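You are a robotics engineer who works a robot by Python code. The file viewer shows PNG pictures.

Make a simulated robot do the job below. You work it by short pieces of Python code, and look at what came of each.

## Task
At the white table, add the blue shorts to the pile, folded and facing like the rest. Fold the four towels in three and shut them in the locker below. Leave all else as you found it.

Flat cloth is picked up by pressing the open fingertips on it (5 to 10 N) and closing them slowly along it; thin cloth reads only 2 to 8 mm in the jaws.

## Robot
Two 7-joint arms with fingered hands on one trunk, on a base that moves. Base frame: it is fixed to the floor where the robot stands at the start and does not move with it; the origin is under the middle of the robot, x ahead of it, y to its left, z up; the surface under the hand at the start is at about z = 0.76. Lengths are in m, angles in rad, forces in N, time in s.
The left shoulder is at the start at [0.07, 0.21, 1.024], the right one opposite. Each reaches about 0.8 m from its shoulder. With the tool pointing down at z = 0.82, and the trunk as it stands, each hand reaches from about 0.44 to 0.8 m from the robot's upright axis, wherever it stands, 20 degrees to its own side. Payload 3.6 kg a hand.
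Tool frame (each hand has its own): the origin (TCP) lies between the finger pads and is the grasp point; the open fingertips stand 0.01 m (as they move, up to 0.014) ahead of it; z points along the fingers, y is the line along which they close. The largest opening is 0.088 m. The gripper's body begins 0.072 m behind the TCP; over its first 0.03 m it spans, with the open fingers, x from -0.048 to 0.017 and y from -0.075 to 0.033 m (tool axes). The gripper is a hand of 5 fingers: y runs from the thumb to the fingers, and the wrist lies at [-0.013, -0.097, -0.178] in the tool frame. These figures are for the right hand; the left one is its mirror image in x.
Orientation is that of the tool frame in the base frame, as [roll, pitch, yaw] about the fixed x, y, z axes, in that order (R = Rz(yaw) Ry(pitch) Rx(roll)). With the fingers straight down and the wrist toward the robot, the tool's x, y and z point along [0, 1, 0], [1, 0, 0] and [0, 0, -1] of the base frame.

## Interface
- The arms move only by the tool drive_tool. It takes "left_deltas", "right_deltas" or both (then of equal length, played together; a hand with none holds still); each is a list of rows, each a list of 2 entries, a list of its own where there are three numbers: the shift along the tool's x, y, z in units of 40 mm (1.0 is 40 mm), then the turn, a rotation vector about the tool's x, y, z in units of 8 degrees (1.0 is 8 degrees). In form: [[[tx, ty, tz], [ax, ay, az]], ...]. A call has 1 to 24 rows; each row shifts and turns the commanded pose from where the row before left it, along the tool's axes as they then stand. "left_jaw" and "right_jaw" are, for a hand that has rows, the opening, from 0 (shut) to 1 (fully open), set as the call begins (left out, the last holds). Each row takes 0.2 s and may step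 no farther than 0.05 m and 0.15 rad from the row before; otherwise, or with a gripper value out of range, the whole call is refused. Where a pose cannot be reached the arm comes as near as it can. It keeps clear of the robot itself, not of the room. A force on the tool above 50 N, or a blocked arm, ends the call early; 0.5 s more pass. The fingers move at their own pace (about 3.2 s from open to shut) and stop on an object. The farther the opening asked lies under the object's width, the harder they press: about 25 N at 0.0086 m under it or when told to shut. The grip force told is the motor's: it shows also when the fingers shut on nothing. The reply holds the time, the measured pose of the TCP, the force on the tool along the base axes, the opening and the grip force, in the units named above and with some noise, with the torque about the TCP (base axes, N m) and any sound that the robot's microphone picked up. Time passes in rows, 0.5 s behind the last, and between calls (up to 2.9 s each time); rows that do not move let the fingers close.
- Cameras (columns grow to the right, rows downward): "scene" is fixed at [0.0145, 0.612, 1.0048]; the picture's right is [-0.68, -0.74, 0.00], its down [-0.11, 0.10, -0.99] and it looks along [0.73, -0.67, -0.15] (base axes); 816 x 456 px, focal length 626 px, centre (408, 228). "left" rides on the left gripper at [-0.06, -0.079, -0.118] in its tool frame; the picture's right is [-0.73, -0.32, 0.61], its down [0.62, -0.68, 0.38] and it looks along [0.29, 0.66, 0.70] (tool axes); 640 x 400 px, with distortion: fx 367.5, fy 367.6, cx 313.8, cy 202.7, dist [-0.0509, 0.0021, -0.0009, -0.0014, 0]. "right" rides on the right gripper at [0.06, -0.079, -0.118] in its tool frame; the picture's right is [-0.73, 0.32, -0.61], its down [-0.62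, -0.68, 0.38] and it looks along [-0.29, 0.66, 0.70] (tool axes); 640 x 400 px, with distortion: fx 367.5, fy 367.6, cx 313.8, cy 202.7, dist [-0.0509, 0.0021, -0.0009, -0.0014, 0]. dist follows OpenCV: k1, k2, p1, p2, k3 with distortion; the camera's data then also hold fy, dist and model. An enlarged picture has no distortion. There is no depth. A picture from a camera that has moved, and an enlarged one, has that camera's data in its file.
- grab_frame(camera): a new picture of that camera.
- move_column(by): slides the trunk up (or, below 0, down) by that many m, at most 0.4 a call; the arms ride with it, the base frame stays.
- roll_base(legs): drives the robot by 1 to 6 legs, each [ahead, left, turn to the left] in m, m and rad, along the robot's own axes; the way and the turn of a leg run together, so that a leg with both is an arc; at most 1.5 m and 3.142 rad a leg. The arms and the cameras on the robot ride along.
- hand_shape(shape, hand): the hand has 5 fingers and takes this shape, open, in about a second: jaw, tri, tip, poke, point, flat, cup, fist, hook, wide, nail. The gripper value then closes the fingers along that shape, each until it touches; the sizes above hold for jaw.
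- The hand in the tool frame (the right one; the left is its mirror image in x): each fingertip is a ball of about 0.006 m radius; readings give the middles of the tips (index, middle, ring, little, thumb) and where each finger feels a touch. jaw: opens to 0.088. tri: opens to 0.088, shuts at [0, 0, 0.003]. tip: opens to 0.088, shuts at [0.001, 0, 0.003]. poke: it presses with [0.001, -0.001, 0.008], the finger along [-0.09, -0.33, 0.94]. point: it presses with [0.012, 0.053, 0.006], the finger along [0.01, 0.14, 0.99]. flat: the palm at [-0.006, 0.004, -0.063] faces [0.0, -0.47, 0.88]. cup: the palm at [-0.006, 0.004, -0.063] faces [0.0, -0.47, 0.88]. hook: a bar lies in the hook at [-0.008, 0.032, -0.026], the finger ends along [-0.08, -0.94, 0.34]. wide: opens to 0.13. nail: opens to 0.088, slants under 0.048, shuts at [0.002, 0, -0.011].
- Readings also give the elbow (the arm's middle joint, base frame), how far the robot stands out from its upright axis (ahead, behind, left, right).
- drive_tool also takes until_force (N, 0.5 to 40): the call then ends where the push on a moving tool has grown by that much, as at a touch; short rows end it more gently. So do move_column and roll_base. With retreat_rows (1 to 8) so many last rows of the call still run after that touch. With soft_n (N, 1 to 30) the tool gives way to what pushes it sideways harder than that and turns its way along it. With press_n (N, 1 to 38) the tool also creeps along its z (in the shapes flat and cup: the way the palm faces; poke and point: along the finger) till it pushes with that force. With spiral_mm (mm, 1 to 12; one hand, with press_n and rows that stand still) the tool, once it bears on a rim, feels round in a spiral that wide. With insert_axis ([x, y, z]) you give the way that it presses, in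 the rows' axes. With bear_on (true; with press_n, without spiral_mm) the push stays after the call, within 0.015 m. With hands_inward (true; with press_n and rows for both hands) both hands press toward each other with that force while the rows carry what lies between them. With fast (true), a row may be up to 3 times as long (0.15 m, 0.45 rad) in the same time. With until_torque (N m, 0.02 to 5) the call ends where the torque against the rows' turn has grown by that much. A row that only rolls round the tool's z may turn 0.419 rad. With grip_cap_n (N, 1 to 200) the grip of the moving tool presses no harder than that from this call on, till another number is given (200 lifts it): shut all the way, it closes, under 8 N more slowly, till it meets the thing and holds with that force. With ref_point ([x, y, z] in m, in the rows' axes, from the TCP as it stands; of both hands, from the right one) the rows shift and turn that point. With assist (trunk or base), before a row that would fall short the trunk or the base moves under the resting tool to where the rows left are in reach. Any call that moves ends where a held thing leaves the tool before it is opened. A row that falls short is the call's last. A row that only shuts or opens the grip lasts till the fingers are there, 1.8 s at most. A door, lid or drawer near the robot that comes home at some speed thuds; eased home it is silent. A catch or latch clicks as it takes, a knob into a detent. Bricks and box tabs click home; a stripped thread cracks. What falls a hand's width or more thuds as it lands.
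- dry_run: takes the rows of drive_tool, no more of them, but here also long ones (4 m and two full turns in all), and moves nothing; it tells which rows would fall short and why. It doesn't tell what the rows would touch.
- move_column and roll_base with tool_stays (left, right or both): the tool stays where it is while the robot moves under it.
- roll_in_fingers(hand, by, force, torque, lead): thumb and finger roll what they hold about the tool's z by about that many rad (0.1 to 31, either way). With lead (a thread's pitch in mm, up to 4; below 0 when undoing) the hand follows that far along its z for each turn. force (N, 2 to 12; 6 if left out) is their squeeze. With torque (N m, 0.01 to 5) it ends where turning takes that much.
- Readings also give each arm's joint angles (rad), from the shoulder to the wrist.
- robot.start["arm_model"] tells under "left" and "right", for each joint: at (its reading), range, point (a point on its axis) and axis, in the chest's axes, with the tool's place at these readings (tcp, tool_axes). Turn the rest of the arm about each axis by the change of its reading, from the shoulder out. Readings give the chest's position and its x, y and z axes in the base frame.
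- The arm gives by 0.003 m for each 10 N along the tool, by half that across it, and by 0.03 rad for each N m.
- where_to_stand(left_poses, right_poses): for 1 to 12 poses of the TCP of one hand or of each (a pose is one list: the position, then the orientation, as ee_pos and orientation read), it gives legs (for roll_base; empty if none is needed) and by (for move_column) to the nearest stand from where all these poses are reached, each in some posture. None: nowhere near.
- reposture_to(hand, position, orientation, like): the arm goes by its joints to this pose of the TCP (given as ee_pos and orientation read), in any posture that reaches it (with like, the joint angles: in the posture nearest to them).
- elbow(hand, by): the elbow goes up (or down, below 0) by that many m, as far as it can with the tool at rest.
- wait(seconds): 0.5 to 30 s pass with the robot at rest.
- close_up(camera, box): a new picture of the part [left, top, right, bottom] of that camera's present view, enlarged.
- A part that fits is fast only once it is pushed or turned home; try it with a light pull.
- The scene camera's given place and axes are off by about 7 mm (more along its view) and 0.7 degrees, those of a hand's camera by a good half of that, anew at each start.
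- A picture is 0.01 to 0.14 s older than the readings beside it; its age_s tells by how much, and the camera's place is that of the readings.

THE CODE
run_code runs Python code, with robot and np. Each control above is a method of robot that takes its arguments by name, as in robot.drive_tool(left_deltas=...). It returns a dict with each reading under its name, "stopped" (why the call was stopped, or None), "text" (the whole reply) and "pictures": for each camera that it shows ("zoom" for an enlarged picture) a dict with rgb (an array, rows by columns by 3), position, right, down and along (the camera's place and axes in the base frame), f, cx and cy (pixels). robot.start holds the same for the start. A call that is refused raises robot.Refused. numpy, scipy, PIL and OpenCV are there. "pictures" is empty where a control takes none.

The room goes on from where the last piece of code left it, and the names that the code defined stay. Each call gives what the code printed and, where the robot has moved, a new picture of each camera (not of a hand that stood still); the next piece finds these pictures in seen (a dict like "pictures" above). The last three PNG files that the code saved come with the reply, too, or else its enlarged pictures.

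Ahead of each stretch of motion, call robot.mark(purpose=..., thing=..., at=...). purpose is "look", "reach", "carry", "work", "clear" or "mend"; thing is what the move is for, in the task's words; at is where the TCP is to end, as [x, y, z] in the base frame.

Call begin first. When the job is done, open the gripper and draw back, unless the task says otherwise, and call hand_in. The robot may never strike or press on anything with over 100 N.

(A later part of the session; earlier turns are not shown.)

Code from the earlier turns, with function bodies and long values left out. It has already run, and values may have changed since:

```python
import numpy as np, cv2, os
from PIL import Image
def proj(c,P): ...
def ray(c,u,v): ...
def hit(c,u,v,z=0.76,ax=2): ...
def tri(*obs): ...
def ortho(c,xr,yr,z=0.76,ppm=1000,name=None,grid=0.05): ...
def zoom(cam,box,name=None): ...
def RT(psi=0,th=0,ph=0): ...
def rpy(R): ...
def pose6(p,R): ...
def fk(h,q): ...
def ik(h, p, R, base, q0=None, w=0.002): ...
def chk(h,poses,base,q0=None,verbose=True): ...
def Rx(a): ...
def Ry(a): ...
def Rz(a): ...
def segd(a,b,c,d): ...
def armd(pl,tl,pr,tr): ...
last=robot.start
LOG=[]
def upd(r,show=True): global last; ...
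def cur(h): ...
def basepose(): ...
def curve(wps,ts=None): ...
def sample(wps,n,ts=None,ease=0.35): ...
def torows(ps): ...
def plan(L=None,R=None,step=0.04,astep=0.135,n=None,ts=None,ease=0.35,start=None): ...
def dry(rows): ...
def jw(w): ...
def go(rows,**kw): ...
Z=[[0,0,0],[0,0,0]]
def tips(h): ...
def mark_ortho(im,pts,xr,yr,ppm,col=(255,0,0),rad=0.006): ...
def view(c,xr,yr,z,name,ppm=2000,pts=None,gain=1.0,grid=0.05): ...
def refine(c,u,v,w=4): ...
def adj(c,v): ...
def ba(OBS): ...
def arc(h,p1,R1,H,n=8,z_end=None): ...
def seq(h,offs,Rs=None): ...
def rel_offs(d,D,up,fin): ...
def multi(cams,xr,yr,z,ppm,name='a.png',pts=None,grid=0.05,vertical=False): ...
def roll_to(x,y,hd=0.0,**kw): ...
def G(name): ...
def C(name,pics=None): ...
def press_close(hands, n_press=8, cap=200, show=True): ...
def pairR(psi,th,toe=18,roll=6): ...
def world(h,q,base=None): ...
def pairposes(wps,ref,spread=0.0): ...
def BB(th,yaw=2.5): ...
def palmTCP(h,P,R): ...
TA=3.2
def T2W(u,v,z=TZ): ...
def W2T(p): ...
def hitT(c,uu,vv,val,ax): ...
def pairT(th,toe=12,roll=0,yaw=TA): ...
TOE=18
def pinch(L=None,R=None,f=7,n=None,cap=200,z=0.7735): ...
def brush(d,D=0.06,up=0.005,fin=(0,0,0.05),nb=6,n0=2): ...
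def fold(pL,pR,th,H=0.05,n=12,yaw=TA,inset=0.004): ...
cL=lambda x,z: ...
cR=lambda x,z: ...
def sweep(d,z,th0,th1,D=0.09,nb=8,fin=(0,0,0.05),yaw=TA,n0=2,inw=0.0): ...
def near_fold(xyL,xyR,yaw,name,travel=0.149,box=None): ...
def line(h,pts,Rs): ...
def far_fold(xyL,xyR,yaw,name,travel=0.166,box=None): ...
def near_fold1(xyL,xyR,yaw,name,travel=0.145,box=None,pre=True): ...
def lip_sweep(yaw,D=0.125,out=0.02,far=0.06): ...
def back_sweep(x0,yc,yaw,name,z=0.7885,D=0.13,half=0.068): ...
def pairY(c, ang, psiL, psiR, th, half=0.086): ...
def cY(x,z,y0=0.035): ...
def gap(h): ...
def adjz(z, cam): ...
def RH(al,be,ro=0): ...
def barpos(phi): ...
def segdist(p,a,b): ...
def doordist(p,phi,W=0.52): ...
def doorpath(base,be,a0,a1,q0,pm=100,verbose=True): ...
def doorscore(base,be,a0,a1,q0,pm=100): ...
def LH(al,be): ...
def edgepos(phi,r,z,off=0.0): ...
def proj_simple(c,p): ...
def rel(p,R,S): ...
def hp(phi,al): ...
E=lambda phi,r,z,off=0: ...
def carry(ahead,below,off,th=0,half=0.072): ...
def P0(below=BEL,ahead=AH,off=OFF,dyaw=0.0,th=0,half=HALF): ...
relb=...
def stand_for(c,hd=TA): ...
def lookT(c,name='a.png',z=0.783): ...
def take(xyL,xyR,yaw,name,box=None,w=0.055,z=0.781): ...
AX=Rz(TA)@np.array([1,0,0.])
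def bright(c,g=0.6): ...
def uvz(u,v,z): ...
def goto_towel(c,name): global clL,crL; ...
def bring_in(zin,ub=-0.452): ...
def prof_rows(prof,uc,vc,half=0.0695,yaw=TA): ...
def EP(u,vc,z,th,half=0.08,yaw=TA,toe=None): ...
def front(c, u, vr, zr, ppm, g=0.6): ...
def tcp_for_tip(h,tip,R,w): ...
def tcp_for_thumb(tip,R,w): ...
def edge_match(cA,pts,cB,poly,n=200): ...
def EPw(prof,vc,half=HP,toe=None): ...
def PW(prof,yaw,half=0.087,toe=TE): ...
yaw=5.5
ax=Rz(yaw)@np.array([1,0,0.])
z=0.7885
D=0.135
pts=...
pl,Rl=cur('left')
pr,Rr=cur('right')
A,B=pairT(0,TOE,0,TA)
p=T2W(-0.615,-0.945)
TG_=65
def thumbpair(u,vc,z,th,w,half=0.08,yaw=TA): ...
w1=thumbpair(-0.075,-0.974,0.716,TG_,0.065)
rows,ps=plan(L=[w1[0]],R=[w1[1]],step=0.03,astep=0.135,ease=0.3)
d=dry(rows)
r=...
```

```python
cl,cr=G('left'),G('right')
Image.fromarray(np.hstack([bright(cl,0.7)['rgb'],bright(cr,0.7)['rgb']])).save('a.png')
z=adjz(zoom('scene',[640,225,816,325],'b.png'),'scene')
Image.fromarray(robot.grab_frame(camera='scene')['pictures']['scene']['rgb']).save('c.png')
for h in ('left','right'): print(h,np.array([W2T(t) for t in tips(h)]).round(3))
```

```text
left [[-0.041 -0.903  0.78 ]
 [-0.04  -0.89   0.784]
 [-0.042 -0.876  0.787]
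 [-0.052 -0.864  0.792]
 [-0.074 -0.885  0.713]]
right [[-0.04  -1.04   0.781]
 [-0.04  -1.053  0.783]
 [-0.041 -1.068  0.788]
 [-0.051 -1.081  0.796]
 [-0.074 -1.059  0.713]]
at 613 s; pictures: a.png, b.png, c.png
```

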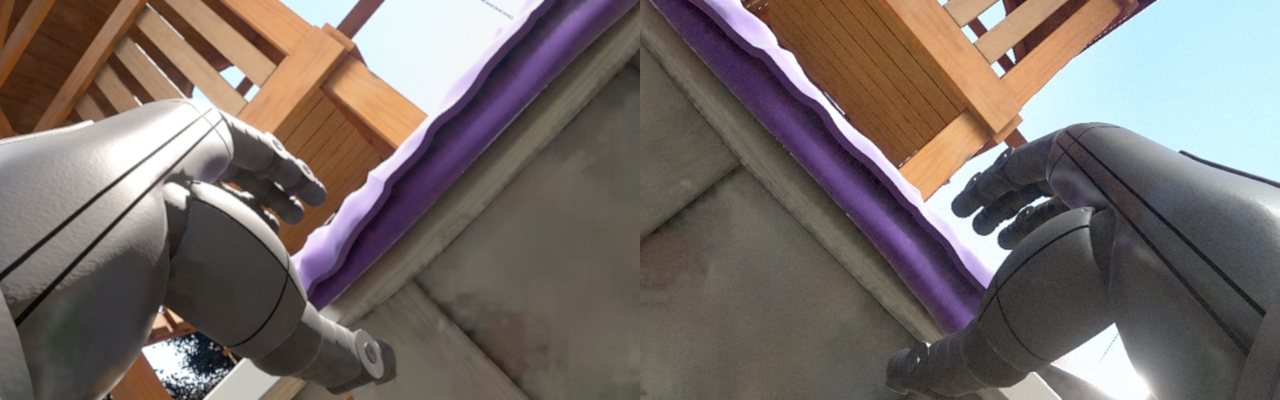

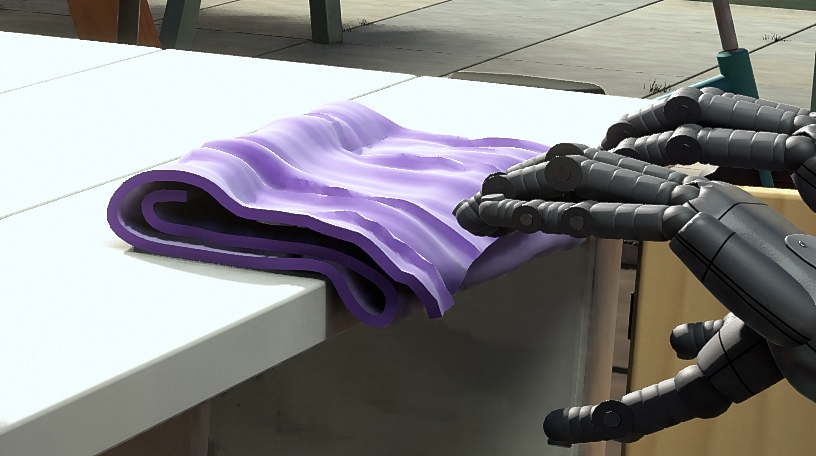

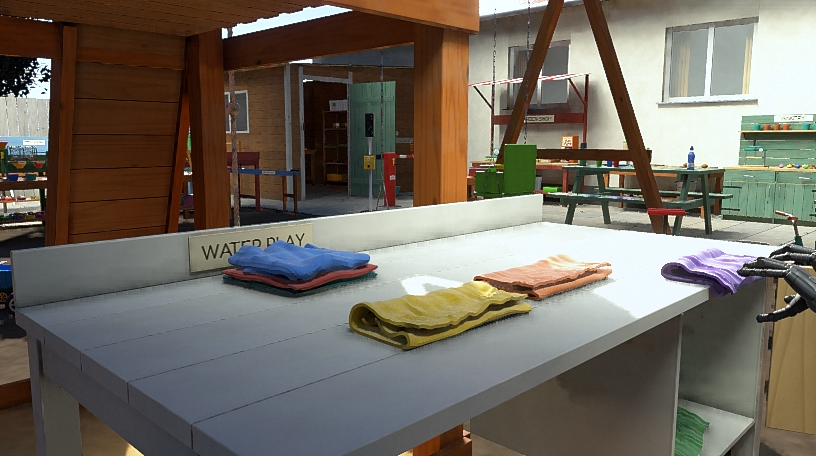

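```python
for n,(a,b) in dict(foldbottom=(380,326),foldouter=(398,300),foldinner=(340,300),flapedge=(436,317),flaptop=(400,250),mid=(330,225),far=(108,212)).items():
    print(n,hitT(z,a,b,-0.853,1).round(3))
print([ (j['range']) for j in robot.start['arm_model']['left']['joints']] if isinstance(robot.start['arm_model']['left'],dict) and 'joints' in robot.start['arm_model']['left'] else robot.start['arm_model']['left'])
for th in (65,72,78):
    w=[thumbpair(-0.04,-0.974,0.718,(65+th)/2,0.08),thumbpair(-0.022,-0.974,0.724,th,0.08)]
    rows,ps=plan(L=[a[0] for a in w],R=[a[1] for a in w],step=0.015)
    print(th,W2T(w[-1][0][0]).round(3)); dry(rows)
```

```text
foldbottom [-0.016 -0.853  0.743]
foldouter [-0.022 -0.853  0.754]
foldinner [-0.002 -0.853  0.75 ]
flapedge [-0.035 -0.853  0.75 ]
flaptop [-0.021 -0.853  0.772]
mid [ 0.003 -0.853  0.778]
far [ 0.085 -0.853  0.77 ]
{'at': [2.54207, 1.37061, -2.19911, 2.02004, 1.49121, -1.26362, 0.64176], 'range': [[-1.15192, 2.96706], [-0.40143, 2.56563], [-2.56563, 2.56563], [0.03491, 2.51327], [-2.86234, 2.86234], [-1.41372, 1.41372], [-3.00197, 3.00197]], 'point': [[0.0675, 0.1415, 0.0004], [0.0675, 0.2095, 0.0005], [0.0777, 0.2996, 0.0157], [0.1289, 0.5054, 0.0606], [0.2173, 0.4758, 0.0897], [0.3739, 0.3628, 0.1335], [0.4072, 0.3629, 0.0897]], 'axis': [[0.0, -1.0, -0.0008], [-0.827, -0.0005, 0.5622], [-0.1118, -0.9799, -0.1653], [0.3452, 0.1176, -0.9311], [-0.7909, 0.5706, -0.2211], [-0.4763, -0.8008, -0.3632], [-0.6054, -0.0009, 0.7959]], 'slides': [False, False, False, False, False, False, False], 'tcp': [0.4716, 0.3504, -0.0439], 'tool_axes': [[-0.0003, 1.0, 0.0009], [1.0, 0.0003, 0.0045], [0.0045, 0.0009, -1.0]]}
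65 [-0.006 -0.894  0.766]
dry 5 every row is in reach
left fingertips at the last pose, as now bent (base frame): [[0.458, -0.519, 0.798], [0.458, -0.505, 0.801], [0.456, -0.491, 0.804], [0.445, -0.48, 0.809], [0.424, -0.502, 0.73]]
right fingertips at the last pose, as now bent (base frame): [[0.464, -0.655, 0.797], [0.466, -0.669, 0.8], [0.466, -0.683, 0.804], [0.457, -0.696, 0.812], [0.432, -0.676, 0.729]]
72 [-0.011 -0.894  0.768]
dry 5 every row is in reach
left fingertips at the last pose, as now bent (base frame): [[0.449, -0.519, 0.801], [0.448, -0.506, 0.805], [0.446, -0.492, 0.808], [0.434, -0.48, 0.812], [0.423, -0.502, 0.731]]
right fingertips at the last pose, as now bent (base frame): [[0.455, -0.656, 0.801], [0.457, -0.67, 0.803], [0.455, -0.683, 0.808], [0.446, -0.697, 0.814], [0.432, -0.676, 0.729]]
78 [-0.016 -0.894  0.769]
dry 5 every row is in reach
left fingertips at the last pose, as now bent (base frame): [[0.441, -0.52, 0.804], [0.44, -0.506, 0.807], [0.437, -0.492, 0.81], [0.425, -0.481, 0.813], [0.422, -0.502, 0.731]]
right fingertips at the last pose, as now bent (base frame): [[0.447, -0.657, 0.803], [0.448, -0.67, 0.806], [0.447, -0.684, 0.81], [0.436, -0.697, 0.815], [0.431, -0.676, 0.729]]
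at 613 s; pictures: scene
```

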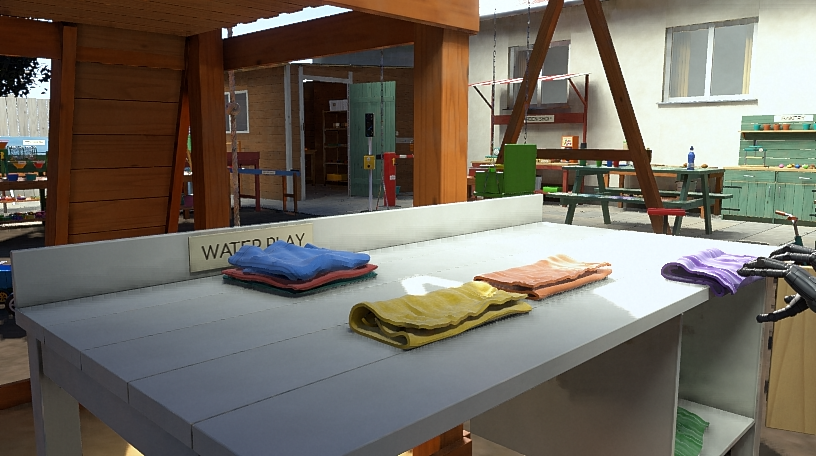

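```python
w=[thumbpair(-0.042,-0.974,0.718,71,0.08),thumbpair(-0.0195,-0.974,0.725,75,0.08)]
rows,ps=plan(L=[a[0] for a in w],R=[a[1] for a in w],step=0.015)
robot.mark(purpose='reach',thing='purple towel',at=[float(x) for x in (w[-1][0][0]+w[-1][1][0])/2])
go(rows,left_jaw=jw(0.08),right_jaw=jw(0.08))
for h in ('left','right'): print(h,np.array([W2T(t) for t in tips(h)]).round(3))
cl,cr=G('left'),G('right')
Image.fromarray(np.hstack([bright(cl,0.7)['rgb'],bright(cr,0.7)['rgb']])).save('a.png')
z=adjz(zoom('scene',[640,225,816,325],'b.png'),'scene')
```

```text
t 615.4 stop=None base=[-0.1669, -0.599, 0.061] chest=[-0.1737, -0.6072, 1.0972]
  left [0.4332, -0.5083, 0.7696] F [2.4, -1.5, 1.7] w 0.0804 g 0.1 q [0.471, 0.297, -1.089, 1.223, -1.731, -0.979, 2.124]
  right [0.4414, -0.6684, 0.7688] F [0.3, -0.5, 4.2] w 0.0802 g 0.1 q [0.34, 0.328, -0.855, 1.29, -1.929, -0.829, 2.196]
   left joints allow a turn about the tool's z of: [1.047, -1.571] | right joints allow a turn about the tool's z of: [1.396, -4.014] | stands out: [0.63, 0.27, 0.34, 0.38]
left [[ 0.005 -0.907  0.811]
 [ 0.004 -0.893  0.814]
 [ 0.002 -0.88   0.817]
 [-0.011 -0.866  0.82 ]
 [-0.021 -0.885  0.724]]
right [[ 0.003 -1.041  0.81 ]
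 [ 0.004 -1.055  0.813]
 [ 0.002 -1.069  0.817]
 [-0.012 -1.082  0.82 ]
 [-0.022 -1.061  0.724]]
at 615 s; pictures: scene, right, left, a.png, b.png
```

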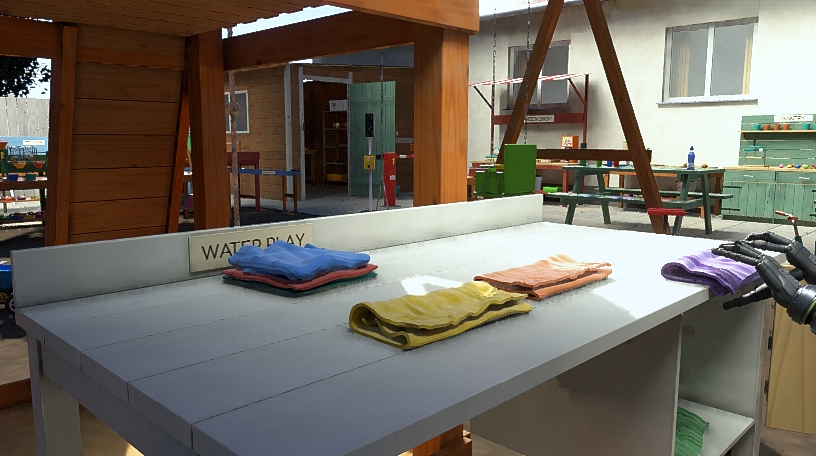

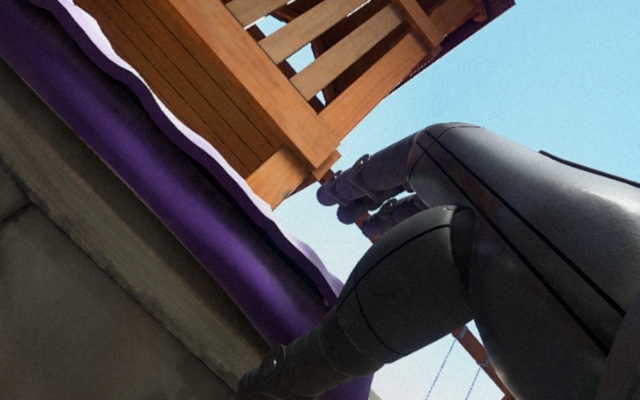

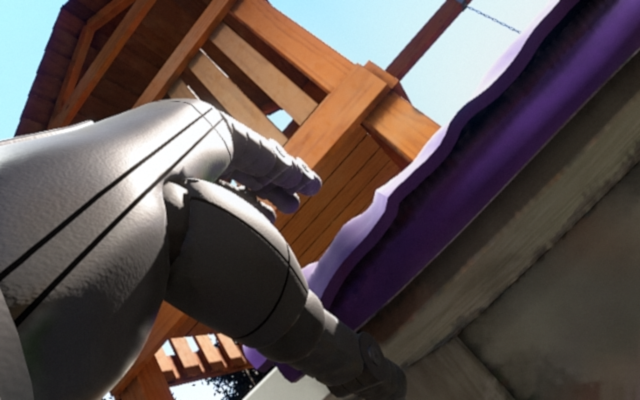

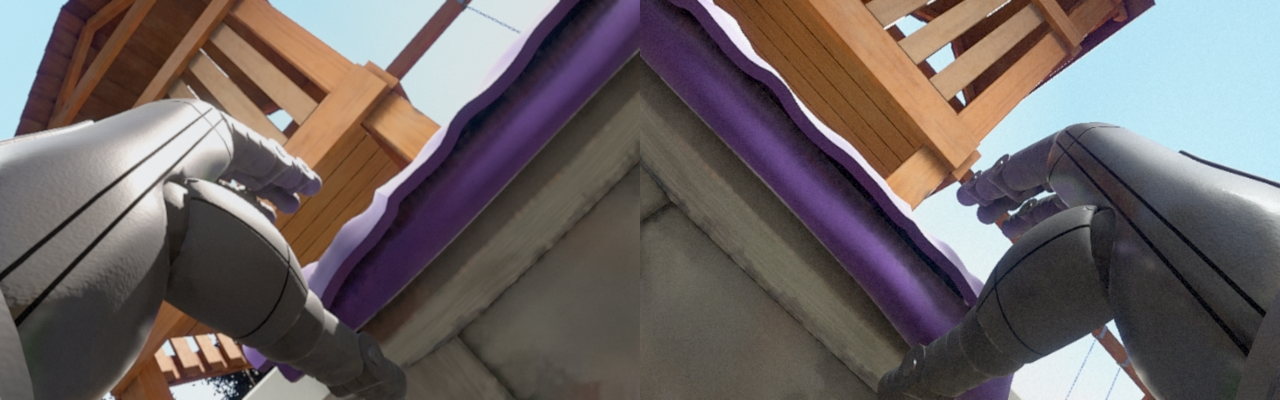

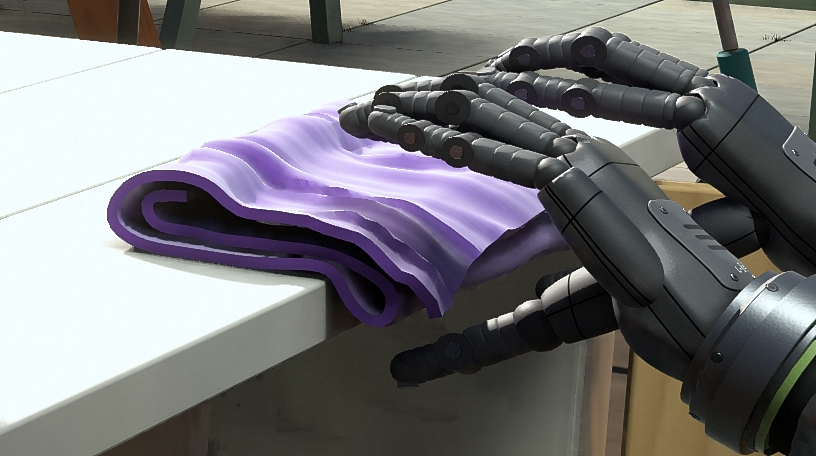

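```python
go(dict(left_deltas=[Z]*14,right_deltas=[Z]*14),left_jaw=0,right_jaw=0)
for h in ('left','right'): print(h,gap(h),np.array([W2T(t) for t in tips(h)]).round(3))
cl,cr=G('left'),G('right')
Image.fromarray(np.hstack([bright(cl,0.7)['rgb'],bright(cr,0.7)['rgb']])).save('a.png')
z=adjz(zoom('scene',[640,225,816,325],'b.png'),'scene')
```

```text
t 622.1 stop=None base=[-0.1669, -0.599, 0.061] chest=[-0.1746, -0.607, 1.0973]
  left [0.4335, -0.5085, 0.7696] F [2.0, -2.8, 2.5] w 0.0181 g 24.7 q [0.473, 0.295, -1.091, 1.216, -1.735, -0.979, 2.126]
  right [0.4413, -0.6681, 0.7697] F [-0.6, 0.9, 7.9] w 0.0 g 25.0 q [0.344, 0.328, -0.857, 1.286, -1.93, -0.831, 2.197]
   left_mean force: [2.26, -2.3, 1.92] | right_mean force: [-0.27, 0.36, 6.29] | left joints allow a turn about the tool's z of: [1.047, -1.571] | right joints allow a turn about the tool's z of: [1.396, -4.014] | stands out: [0.62, 0.27, 0.34, 0.38]
left 0.007619633024090945 [[ 0.002 -0.903  0.794]
 [-0.002 -0.885  0.777]
 [-0.005 -0.875  0.79 ]
 [-0.014 -0.862  0.796]
 [-0.012 -0.902  0.776]]
right 0.005631222305898135 [[-0.005 -1.048  0.773]
 [-0.006 -1.062  0.773]
 [-0.01  -1.078  0.774]
 [-0.02  -1.09   0.779]
 [-0.012 -1.055  0.758]]
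at 622 s; pictures: scene, right, left, a.png, b.png
```

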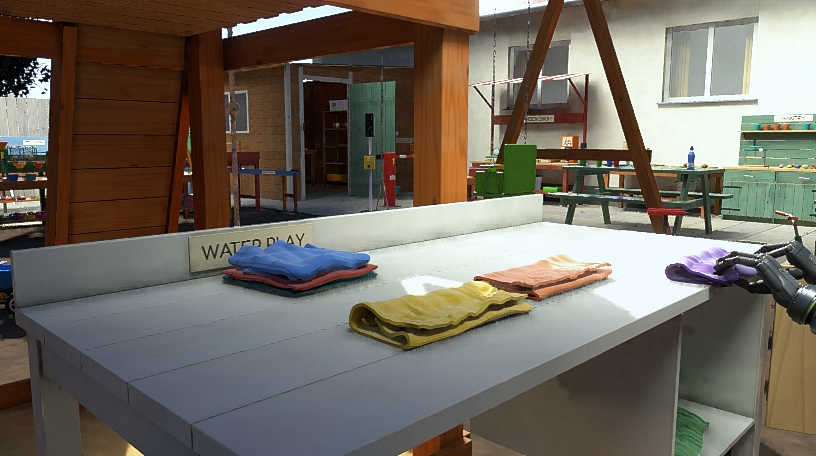

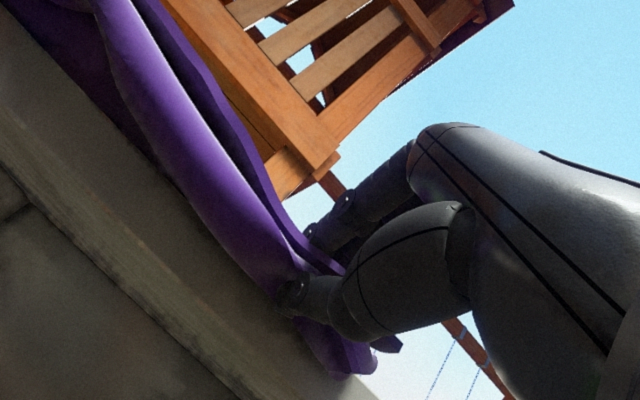

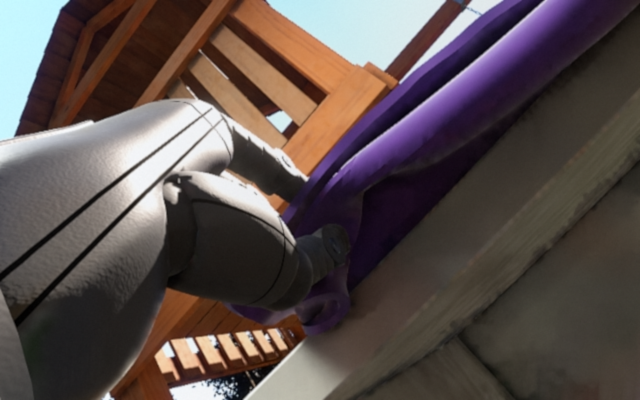

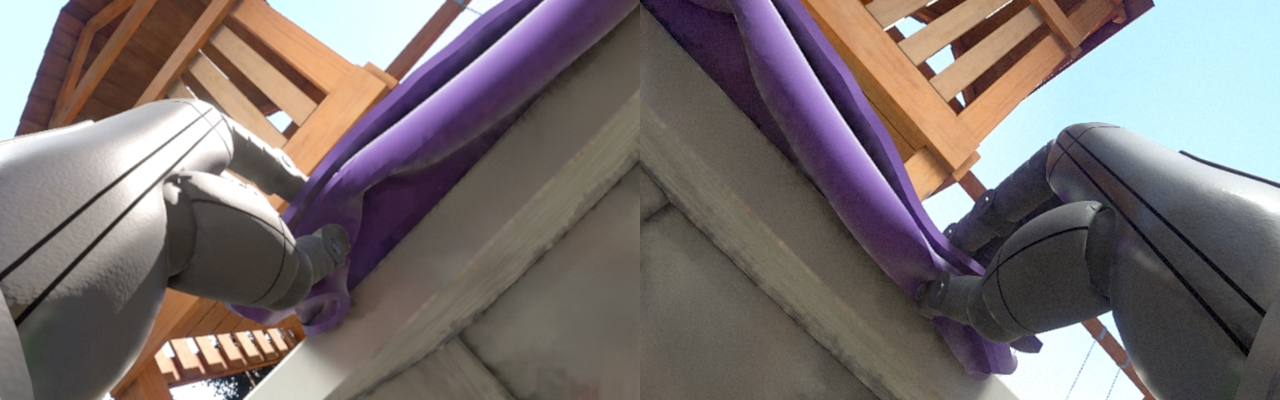

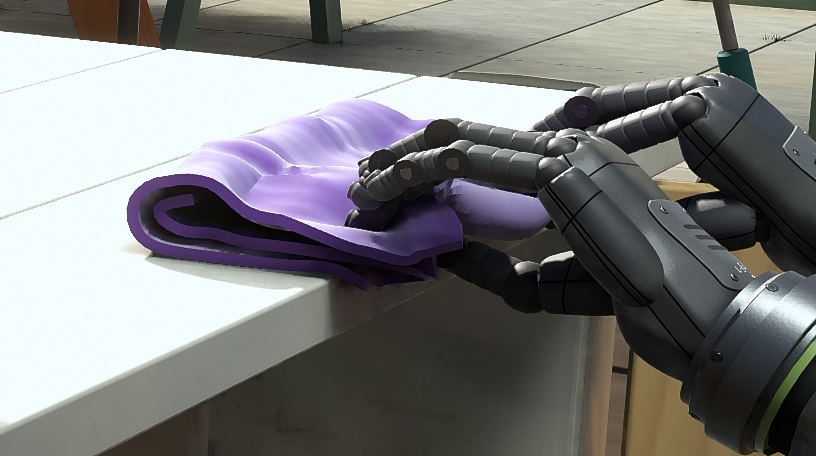

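```python
W=EPw([(-0.014,0.795,72),(-0.018,0.84,62),(-0.045,0.875,52),(-0.10,0.865,45)],-0.974,half=0.08)
rows,ps=plan(**W,step=0.018,astep=0.07)
r=dry(rows)
if 'every row' in r['text']:
    robot.mark(purpose='carry',thing='purple towel',at=[float(x) for x in T2W(0.09,-1.08,0.40)])
    go(rows)
    for h in ('left','right'): print(h,gap(h))
    cl,cr=G('left'),G('right')
    Image.fromarray(np.hstack([bright(cl,0.7)['rgb'],bright(cr,0.7)['rgb']])).save('a.png')
    z=adjz(zoom('scene',[640,180,816,300],'b.png'),'scene')
```

```text
dry 12 every row is in reach
left fingertips at the last pose, as now bent (base frame): [[0.368, -0.521, 0.88], [0.355, -0.503, 0.868], [0.359, -0.492, 0.88], [0.353, -0.48, 0.889], [0.347, -0.52, 0.871]]
right fingertips at the last pose, as now bent (base frame): [[0.36, -0.667, 0.864], [0.362, -0.681, 0.864], [0.359, -0.696, 0.866], [0.353, -0.709, 0.876], [0.348, -0.674, 0.854]]
t 626.2 stop=None base=[-0.1669, -0.599, 0.061] chest=[-0.1742, -0.6072, 1.0967]
  left [0.3442, -0.513, 0.8648] F [2.0, -2.2, 0.5] w 0.0086 g 25.2 q [0.386, 0.503, -0.916, 2.154, -0.548, -1.114, 0.979]
  right [0.3534, -0.6732, 0.8639] F [1.1, 0.8, 3.3] w 0.0 g 25.4 q [0.232, 0.515, -0.717, 2.199, -0.496, -0.995, 0.84]
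   left joints allow a turn about the tool's z of: [4.887, -1.047] | right joints allow a turn about the tool's z of: [1.047, -4.712] | stands out: [0.55, 0.27, 0.4, 0.43]
left 0.008177958271341528
right 0.004870091878825082
at 626 s; pictures: scene, right, left, a.png, b.png
```

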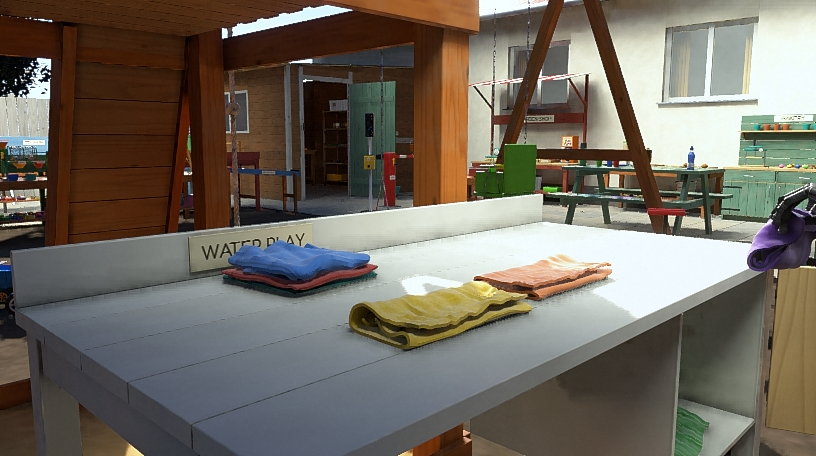

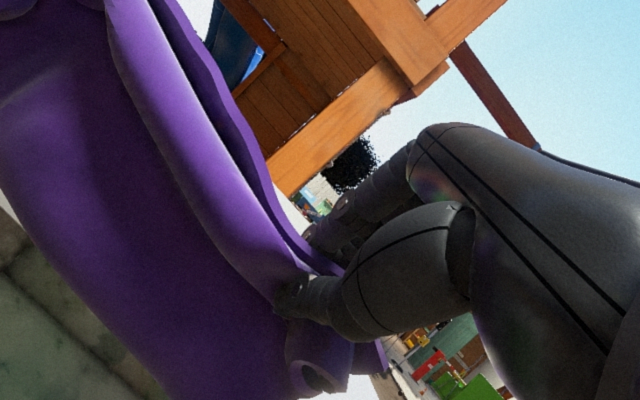

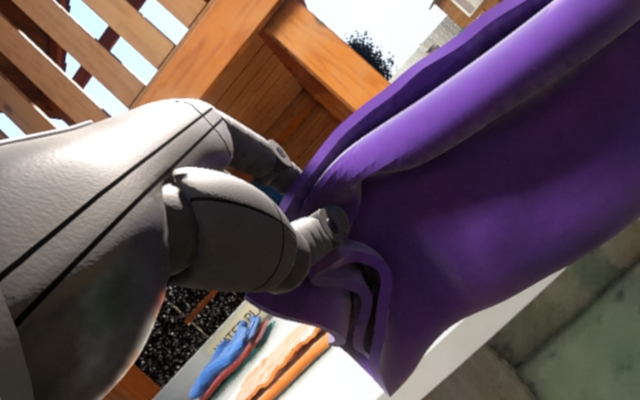

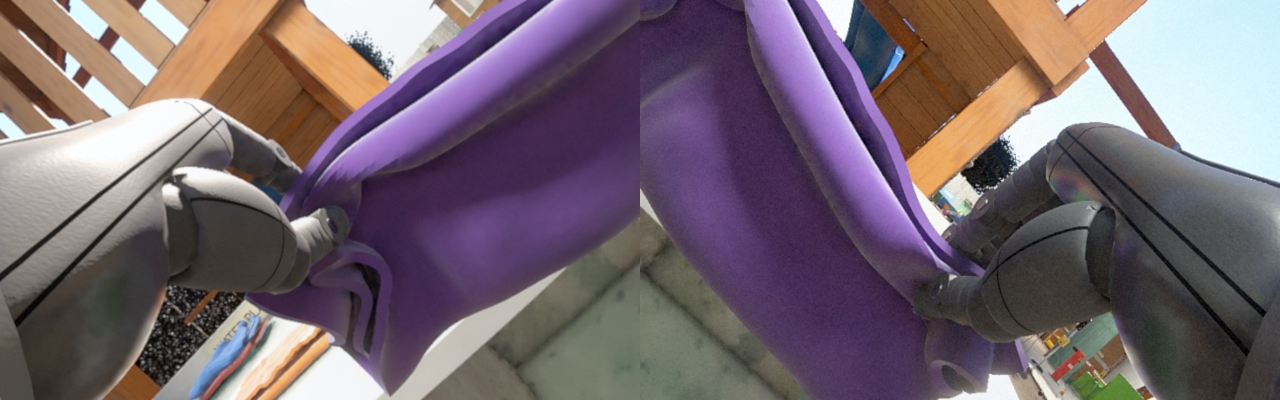

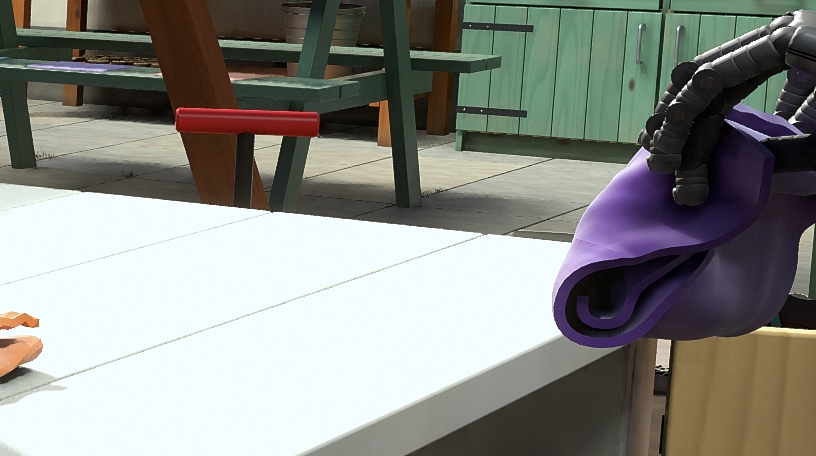

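```python
print(last['left_elbow'],W2T(last['left_elbow']).round(3),W2T(last['right_elbow']).round(3))
for i,r in enumerate(LOG):
    if 'chest position' in r and r['chest position'][2]<0.95 and 'right_elbow' in r:
        b=r['robot x, y, heading']
        print(i,r['time_s'],W2T([b[0],b[1],0])[:2].round(3),round(b[2],3),r['chest position'][2],'L',W2T(r['left_ee_pos']).round(3),'R',W2T(r['right_ee_pos']).round(3),'eL',W2T(r['left_elbow']).round(2),'eR',W2T(r['right_elbow']).round(2),np.round(r['right_orientation'],2))
```

```text
[0.005, -0.248, 0.843] [-0.424 -0.61   0.843] [-0.459 -1.292  0.832]
147 428.2 [-0.67  -0.992] 0.056 0.9054 L [-0.105 -1.003  0.442] R [-0.105 -1.146  0.442] eL [-0.41 -0.77  0.66] eR [-0.49 -1.23  0.62] [3.14 0.   1.94]
148 430.3 [-0.448 -0.998] 0.056 0.9056 L [ 0.118 -1.005  0.441] R [ 0.117 -1.149  0.44 ] eL [-0.19 -0.77  0.66] eR [-0.26 -1.23  0.62] [3.14 0.   1.94]
149 431.5 [-0.447 -0.998] 0.056 0.8759 L [ 0.118 -1.005  0.411] R [ 0.118 -1.149  0.411] eL [-0.19 -0.77  0.63] eR [-0.26 -1.23  0.59] [3.14 0.   1.94]
150 433.0 [-0.448 -0.998] 0.056 0.8759 L [ 0.142 -1.006  0.384] R [ 0.142 -1.149  0.383] eL [-0.17 -0.8   0.64] eR [-0.23 -1.25  0.61] [3.14 0.   1.94]
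151 435.6 [-0.448 -0.998] 0.056 0.8755 L [ 0.142 -1.005  0.38 ] R [ 0.141 -1.149  0.378] eL [-0.17 -0.8   0.64] eR [-0.23 -1.25  0.61] [-3.14  0.    1.94]
152 437.2 [-0.448 -0.998] 0.056 0.8755 L [ 0.126 -1.005  0.44 ] R [ 0.126 -1.15   0.438] eL [-0.18 -0.77  0.64] eR [-0.24 -1.28  0.61] [3.14 0.   1.94]
153 440.3 [-0.448 -0.998] 0.056 0.8755 L [ 0.108 -1.005  0.386] R [ 0.111 -1.149  0.386] eL [-0.2  -0.78  0.62] eR [-0.26 -1.27  0.6 ] [3.14 0.   1.94]
154 442.9 [-0.448 -0.998] 0.056 0.8755 L [ 0.16  -1.005  0.382] R [ 0.162 -1.15   0.382] eL [-0.16 -0.81  0.66] eR [-0.21 -1.25  0.62] [3.14 0.   1.94]
155 445.0 [-0.448 -0.998] 0.056 0.8756 L [ 0.118 -1.005  0.436] R [ 0.118 -1.15   0.435] eL [-0.19 -0.77  0.63] eR [-0.25 -1.29  0.61] [3.14 0.   1.94]
156 447.0 [-0.667 -0.995] 0.056 0.8756 L [-0.104 -1.003  0.436] R [-0.103 -1.146  0.435] eL [-0.41 -0.77  0.63] eR [-0.47 -1.29  0.61] [3.14 0.   1.94]
166 474.6 [-0.668 -0.995] 0.063 0.9083 L [-0.11  -1.01   0.465] R [-0.111 -1.15   0.465] eL [-0.42 -0.77  0.66] eR [-0.48 -1.26  0.63] [-3.14 -0.01  1.94]
167 476.6 [-0.456 -0.999] 0.052 0.9084 L [ 0.103 -1.016  0.465] R [ 0.102 -1.157  0.464] eL [-0.2  -0.78  0.66] eR [-0.27 -1.26  0.63] [-3.14 -0.01  1.93]
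168 479.0 [-0.455 -0.999] 0.052 0.9082 L [ 0.154 -1.014  0.416] R [ 0.154 -1.154  0.416] eL [-0.21 -0.81  0.66] eR [-0.26 -1.26  0.63] [2.84 0.09 1.93]
169 484.0 [-0.455 -0.999] 0.052 0.9083 L [ 0.138 -1.016  0.399] R [ 0.138 -1.152  0.399] eL [-0.19 -0.82  0.67] eR [-0.24 -1.26  0.64] [3.08 0.02 1.94]
170 487.4 [-0.455 -0.999] 0.052 0.9082 L [ 0.137 -1.014  0.392] R [ 0.136 -1.153  0.39 ] eL [-0.19 -0.82  0.67] eR [-0.24 -1.26  0.64] [3.09 0.02 1.94]
171 489.2 [-0.455 -0.999] 0.052 0.9085 L [ 0.124 -1.015  0.462] R [ 0.124 -1.153  0.462] eL [-0.19 -0.79  0.67] eR [-0.25 -1.28  0.64] [3.14 0.   1.94]
172 492.5 [-0.455 -0.999] 0.052 0.9086 L [ 0.113 -1.012  0.4  ] R [ 0.116 -1.155  0.399] eL [-0.2  -0.8   0.66] eR [-0.25 -1.27  0.64] [3.14 0.   1.94]
173 495.7 [-0.455 -0.999] 0.052 0.9085 L [ 0.085 -0.996  0.474] R [ 0.086 -1.17   0.475] eL [-0.22 -0.75  0.65] eR [-0.28 -1.3   0.64] [-3.14  0.    1.94]
174 497.7 [-0.675 -1.018] 0.049 0.9085 L [-0.134 -1.016  0.474] R [-0.133 -1.191  0.475] eL [-0.44 -0.77  0.65] eR [-0.5  -1.32  0.63] [-3.14 -0.    1.95]
175 500.7 [-0.676 -1.018] 0.049 0.908 L [-0.045 -0.997  0.574] R [-0.044 -1.167  0.575] eL [-0.47 -0.79  0.63] eR [-0.53 -1.24  0.61] [2.28 0.13 1.74]
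176 503.4 [-0.676 -1.018] 0.049 0.7257 L [-0.045 -0.997  0.393] R [-0.045 -1.168  0.393] eL [-0.47 -0.79  0.45] eR [-0.53 -1.24  0.43] [2.28 0.14 1.74]
177 504.6 [-0.623 -1.023] 0.06 0.7259 L [ 0.008 -0.994  0.392] R [ 0.01  -1.164  0.392] eL [-0.42 -0.79  0.45] eR [-0.48 -1.24  0.43] [2.28 0.14 1.75]
178 506.4 [-0.623 -1.023] 0.06 0.726 L [ 0.008 -0.994  0.392] R [ 0.038 -1.172  0.357] eL [-0.42 -0.79  0.45] eR [-0.45 -1.23  0.44] [2.27 0.13 1.74]
179 508.1 [-0.623 -1.023] 0.06 0.726 L [ 0.008 -0.994  0.392] R [ 0.039 -1.172  0.339] eL [-0.42 -0.79  0.45] eR [-0.44 -1.23  0.44] [2.27 0.13 1.74]
180 509.7 [-0.623 -1.023] 0.06 0.726 L [ 0.008 -0.994  0.392] R [ 0.011 -1.173  0.339] eL [-0.42 -0.79  0.45] eR [-0.47 -1.23  0.43] [2.27 0.13 1.74]
181 513.2 [-0.623 -1.023] 0.06 0.726 L [ 0.008 -0.994  0.392] R [ 0.026 -1.168  0.371] eL [-0.42 -0.79  0.45] eR [-0.46 -1.24  0.43] [2.28 0.13 1.74]
182 514.2 [-0.623 -1.023] 0.06 0.726 L [-0.002 -0.993  0.39 ] R [ 0.017 -1.168  0.374] eL [-0.43 -0.79  0.44] eR [-0.47 -1.24  0.43] [2.28 0.13 1.74]
183 517.4 [-0.623 -1.023] 0.06 0.7257 L [-0.002 -0.993  0.39 ] R [-0.006 -1.154  0.354] eL [-0.43 -0.79  0.44] eR [-0.48 -1.21  0.43] [1.92 0.17 1.69]
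184 519.0 [-0.623 -1.023] 0.06 0.7261 L [-0.002 -0.993  0.39 ] R [ 0.025 -1.157  0.374] eL [-0.43 -0.79  0.44] eR [-0.45 -1.22  0.43] [1.93 0.17 1.69]
185 524.0 [-0.623 -1.023] 0.06 0.7261 L [-0.002 -0.993  0.39 ] R [ 0.025 -1.157  0.374] eL [-0.43 -0.79  0.44] eR [-0.45 -1.22  0.43] [1.93 0.17 1.69]
186 525.7 [-0.623 -1.023] 0.06 0.7257 L [-0.055 -0.991  0.375] R [-0.03  -1.166  0.393] eL [-0.46 -0.76  0.44] eR [-0.52 -1.23  0.42] [2.01 0.16 1.7 ]
187 532.1 [-0.623 -1.023] 0.06 0.726 L [-0.11  -0.901  0.479] R [-0.085 -1.15   0.55 ] eL [-0.5  -0.66  0.46] eR [-0.51 -1.24  0.42] [2.28 0.13 1.74]
at 626 s; pictures: none, as the robot has not moved
```

```python
upd(robot.move_column(by=-0.34))
for h in ('left','right'): print(h,gap(h),W2T(last[h+'_elbow']).round(3))
cl,cr=G('left'),G('right')
Image.fromarray(np.hstack([bright(cl,0.6)['rgb'],bright(cr,0.6)['rgb']])).save('a.png')
z=adjz(zoom('scene',[660,330,816,456],'b.png'),'scene')
for h in ('left','right'): print(h,np.array(last[h+'_fingertips']).round(3).tolist())
```

```text
t 630.9 stop=None base=[-0.1669, -0.599, 0.061] chest=[-0.1717, -0.6036, 0.7569]
  left [0.3439, -0.5124, 0.5255] F [2.1, -2.0, 0.8] w 0.008 g 24.5 q [0.387, 0.499, -0.929, 2.159, -0.555, -1.126, 0.983]
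  right [0.3539, -0.6727, 0.5243] F [0.2, 1.3, 3.1] w 0.0 g 24.9 q [0.227, 0.527, -0.714, 2.21, -0.496, -0.995, 0.845]
   stands out: [0.55, 0.27, 0.4, 0.43]
left 0.0077537338242672504 [-0.423 -0.61   0.503]
right 0.004870091878825082 [-0.46  -1.295  0.493]
left [[-0.004, 0.03, 0.004], [0.009, 0.0, 0.004], [0.023, 0.013, -0.0], [0.036, 0.014, -0.01], [-0.01, 0.013, -0.004]]
right [[0.004, 0.005, 0.004], [-0.009, 0.002, 0.004], [-0.023, -0.003, -0.001], [-0.036, 0.0, -0.01], [0.001, -0.012, 0.004]]
at 631 s; pictures: scene, right, left, a.png, b.png
```

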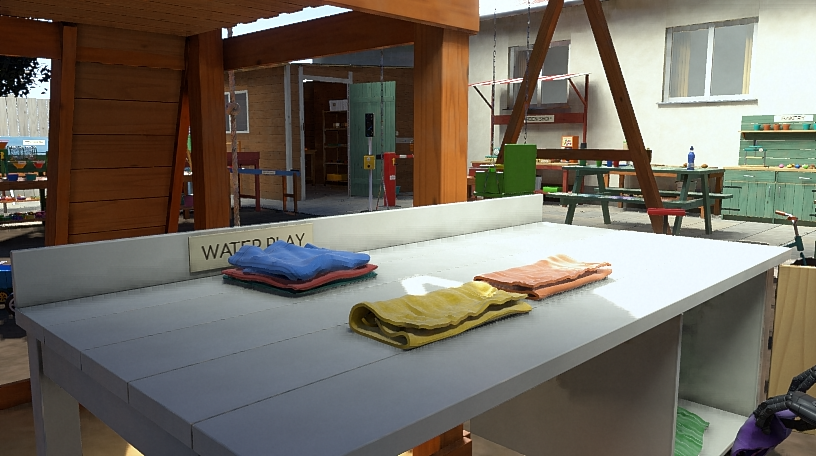

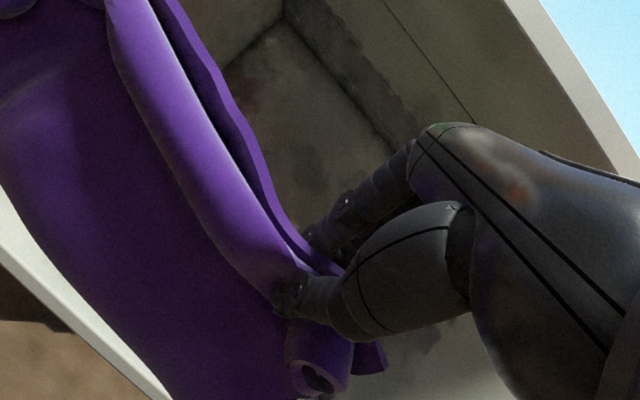

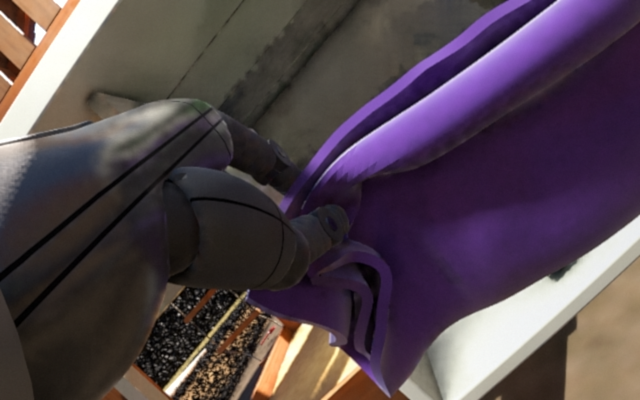

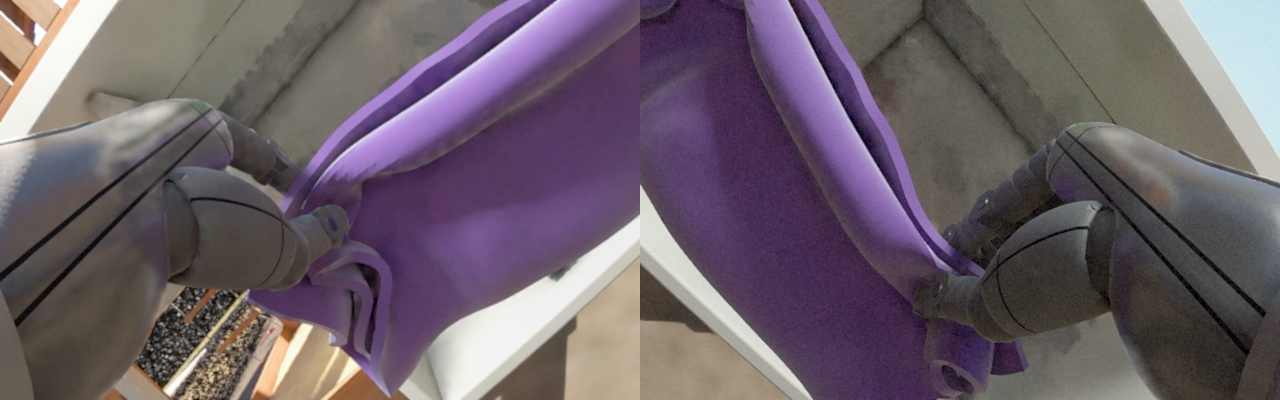

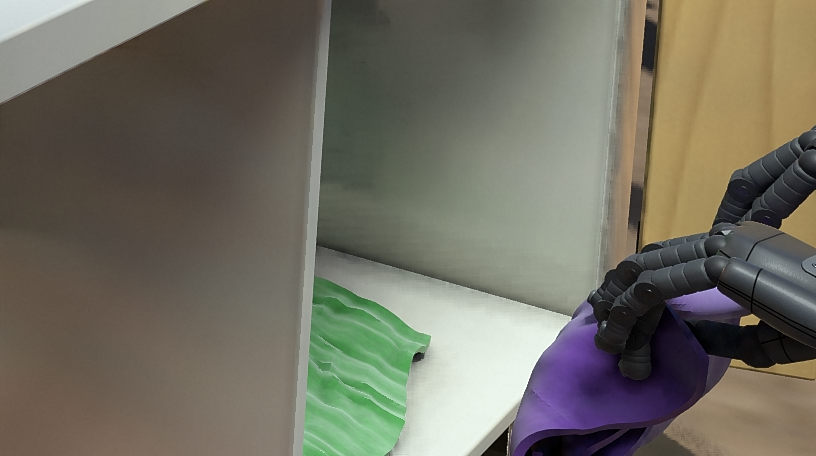

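```python
for a,b in [(430,336),(425,355),(412,365),(405,420),(388,452),(316,277),(380,305)]:
    print((a,b),hitT(z,a,b,0.375,2).round(3))
print('floor corner',hitT(z,570,316,0.36,2).round(3),hitT(z,478,455,0.36,2).round(3))
def EY(u,vc,zz,th,yw,half=0.08): return EP(u,vc,zz,th,half=half,yaw=TA+yw)
b0=basepose()
for bu,bv in [(-0.56,-1.01),(-0.53,-1.01),(-0.56,-1.03)]:
    B=T2W(bu,bv,0); base=(B[0],B[1],0.06,0.757)
    print('base',bu,bv)
    for (u,zz,th) in [(0.16,0.50,45),(0.09,0.405,45)]:
        w=EY(u,-1.075,zz,th,7)
        for h,(p,R) in zip(('left','right'),w):
            q,ep,er,pts=ik(h,p,R,base,last[h+'_joint angles'])
            print(h,u,'err %.3f %.1f'%(ep,er),q.round(2),'elb',W2T(pts[3]).round(2),'wr',W2T(pts[5]).round(2))
```

```text
(430, 336) [ 0.089 -1.178  0.375]
(425, 355) [ 0.082 -1.149  0.375]
(412, 365) [ 0.083 -1.13   0.375]
(405, 420) [ 0.061 -1.057  0.375]
(388, 452) [ 0.055 -1.012  0.375]
(316, 277) [ 0.173 -1.216  0.375]
(380, 305) [ 0.128 -1.202  0.375]
floor corner [ 0.045 -1.305  0.36 ] [ 0.027 -1.074  0.36 ]
base -0.56 -1.01
left 0.16 err 0.000 0.0 [ 0.78  0.08 -0.91  1.2  -0.63 -0.83  1.17] elb [-0.26 -0.8   0.55] wr [-0.04 -0.99  0.56]
right 0.16 err 0.000 0.0 [ 0.76  0.45 -0.8   1.28 -0.17 -0.36  0.86] elb [-0.28 -1.33  0.56] wr [-0.02 -1.21  0.56]
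left 0.09 err 0.000 0.0 [ 0.57  0.14 -1.01  1.27 -0.88 -0.88  1.41] elb [-0.31 -0.78  0.51] wr [-0.11 -0.99  0.46]
right 0.09 err 0.000 0.0 [ 0.4   0.38 -0.59  1.37 -0.56 -0.25  0.98] elb [-0.35 -1.32  0.5 ] wr [-0.09 -1.21  0.46]
base -0.53 -1.01
left 0.16 err 0.000 0.0 [ 0.71  0.13 -0.92  1.36 -0.63 -0.91  1.13] elb [-0.25 -0.78  0.54] wr [-0.04 -0.99  0.56]
right 0.16 err 0.000 0.0 [ 0.67  0.5  -0.77  1.45 -0.19 -0.43  0.86] elb [-0.27 -1.35  0.55] wr [-0.02 -1.21  0.56]
left 0.09 err 0.000 0.0 [ 0.51  0.18 -1.02  1.41 -0.89 -0.94  1.37] elb [-0.3  -0.77  0.5 ] wr [-0.11 -0.99  0.46]
right 0.09 err 0.000 0.0 [ 0.31  0.43 -0.59  1.51 -0.58 -0.3   1.  ] elb [-0.35 -1.33  0.49] wr [-0.09 -1.21  0.46]
base -0.56 -1.03
left 0.16 err 0.000 0.0 [ 0.77  0.13 -0.9   1.25 -0.61 -0.82  1.15] elb [-0.27 -0.8   0.55] wr [-0.04 -0.99  0.56]
right 0.16 err 0.000 0.0 [ 0.75  0.4  -0.79  1.28 -0.2  -0.38  0.85] elb [-0.28 -1.34  0.56] wr [-0.02 -1.21  0.56]
left 0.09 err 0.000 0.0 [ 0.56  0.19 -0.99  1.32 -0.87 -0.86  1.4 ] elb [-0.32 -0.78  0.51] wr [-0.11 -0.99  0.46]
right 0.09 err 0.000 0.0 [ 0.41  0.34 -0.6   1.37 -0.59 -0.28  0.99] elb [-0.35 -1.33  0.5 ] wr [-0.09 -1.21  0.46]
at 631 s; pictures: none, as the robot has not moved
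```

```python
upd(robot.elbow(hand='right',by=-0.025))
for h in ('left','right'): print(h,gap(h),W2T(last[h+'_elbow']).round(3))
a=EY(-0.04,-1.0,0.52,45,3); b=EY(0.02,-1.02,0.515,45,6)
rows,ps=plan(L=[a[0],b[0]],R=[a[1],b[1]],step=0.025); r=dry(rows); print(r['text'])
```

```text
t 631.8 stop=None base=[-0.1669, -0.599, 0.061] chest=[-0.1718, -0.6035, 0.7568]
  left [0.3439, -0.5123, 0.5248] F [2.2, -2.4, 1.0] w 0.008 g 25.0 q [0.387, 0.499, -0.929, 2.157, -0.555, -1.126, 0.983]
  right [0.3539, -0.6726, 0.5237] F [0.4, 0.6, 3.6] w 0.0 g 24.9 q [0.105, 0.379, -0.555, 2.208, -0.457, -0.904, 0.634]
   stands out: [0.55, 0.27, 0.4, 0.38]
left 0.0077537338242672504 [-0.423 -0.61   0.503]
right 0.004870091878825082 [-0.489 -1.257  0.469]
dry 7 every row is in reach
left fingertips at the last pose, as now bent (base frame): [[0.483, -0.559, 0.533], [0.461, -0.544, 0.514], [0.467, -0.532, 0.527], [0.46, -0.52, 0.537], [0.465, -0.565, 0.526]]
right fingertips at the last pose, as now bent (base frame): [[0.488, -0.706, 0.515], [0.491, -0.72, 0.514], [0.487, -0.735, 0.517], [0.486, -0.748, 0.527], [0.478, -0.714, 0.504]]
every row is in reach
left fingertips at the last pose, as now bent (base frame): [[0.483, -0.559, 0.533], [0.461, -0.544, 0.514], [0.467, -0.532, 0.527], [0.46, -0.52, 0.537], [0.465, -0.565, 0.526]]
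right fingertips at the last pose, as now bent (base frame): [[0.488, -0.706, 0.515], [0.491, -0.72, 0.514], [0.487, -0.735, 0.517], [0.486, -0.748, 0.527], [0.478, -0.714, 0.504]]
at 632 s; pictures: scene
```

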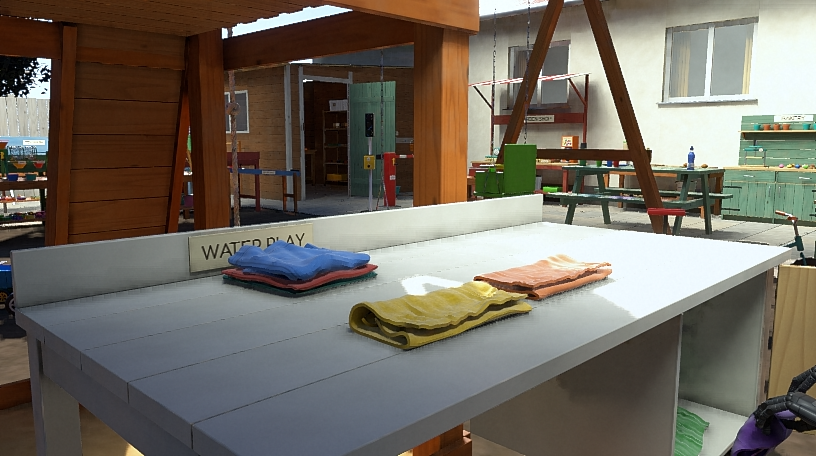

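```python
a=EY(-0.035,-1.0,0.522,45,3); b=EY(0.04,-1.025,0.515,45,7)
rows,ps=plan(L=[a[0],b[0]],R=[a[1],b[1]],step=0.025); r=robot.dry_run(**rows)
if 'every row' in r['text']:
    go(rows)
for h in ('left','right'): print(h,gap(h),W2T(last[h+'_elbow']).round(3))
cl,cr=G('left'),G('right')
Image.fromarray(np.hstack([bright(cl,0.6)['rgb'],bright(cr,0.6)['rgb']])).save('a.png')
z=adjz(zoom('scene',[660,350,816,456],'b.png'),'scene')
```

```text
t 634.0 stop=None base=[-0.167, -0.5991, 0.061] chest=[-0.1708, -0.6041, 0.757]
  left [0.4774, -0.5575, 0.5155] F [1.4, -2.3, 0.6] w 0.008 g 25.6 q [0.641, 0.147, -0.904, 1.538, -0.625, -1.011, 1.052]
  right [0.5061, -0.7158, 0.515] F [-0.2, 0.8, 3.3] w 0.0 g 25.4 q [0.504, 0.487, -0.569, 1.642, -0.042, -0.513, 0.564]
   left joints allow a turn about the tool's z of: [4.363, -0.873] | right joints allow a turn about the tool's z of: [0.873, -5.411] | stands out: [0.68, 0.27, 0.3, 0.42]
left 0.0077537338242672504 [-0.347 -0.715  0.521]
right 0.005207847047204946 [-0.387 -1.287  0.524]
at 635 s; pictures: scene, right, left, a.png, b.png
```

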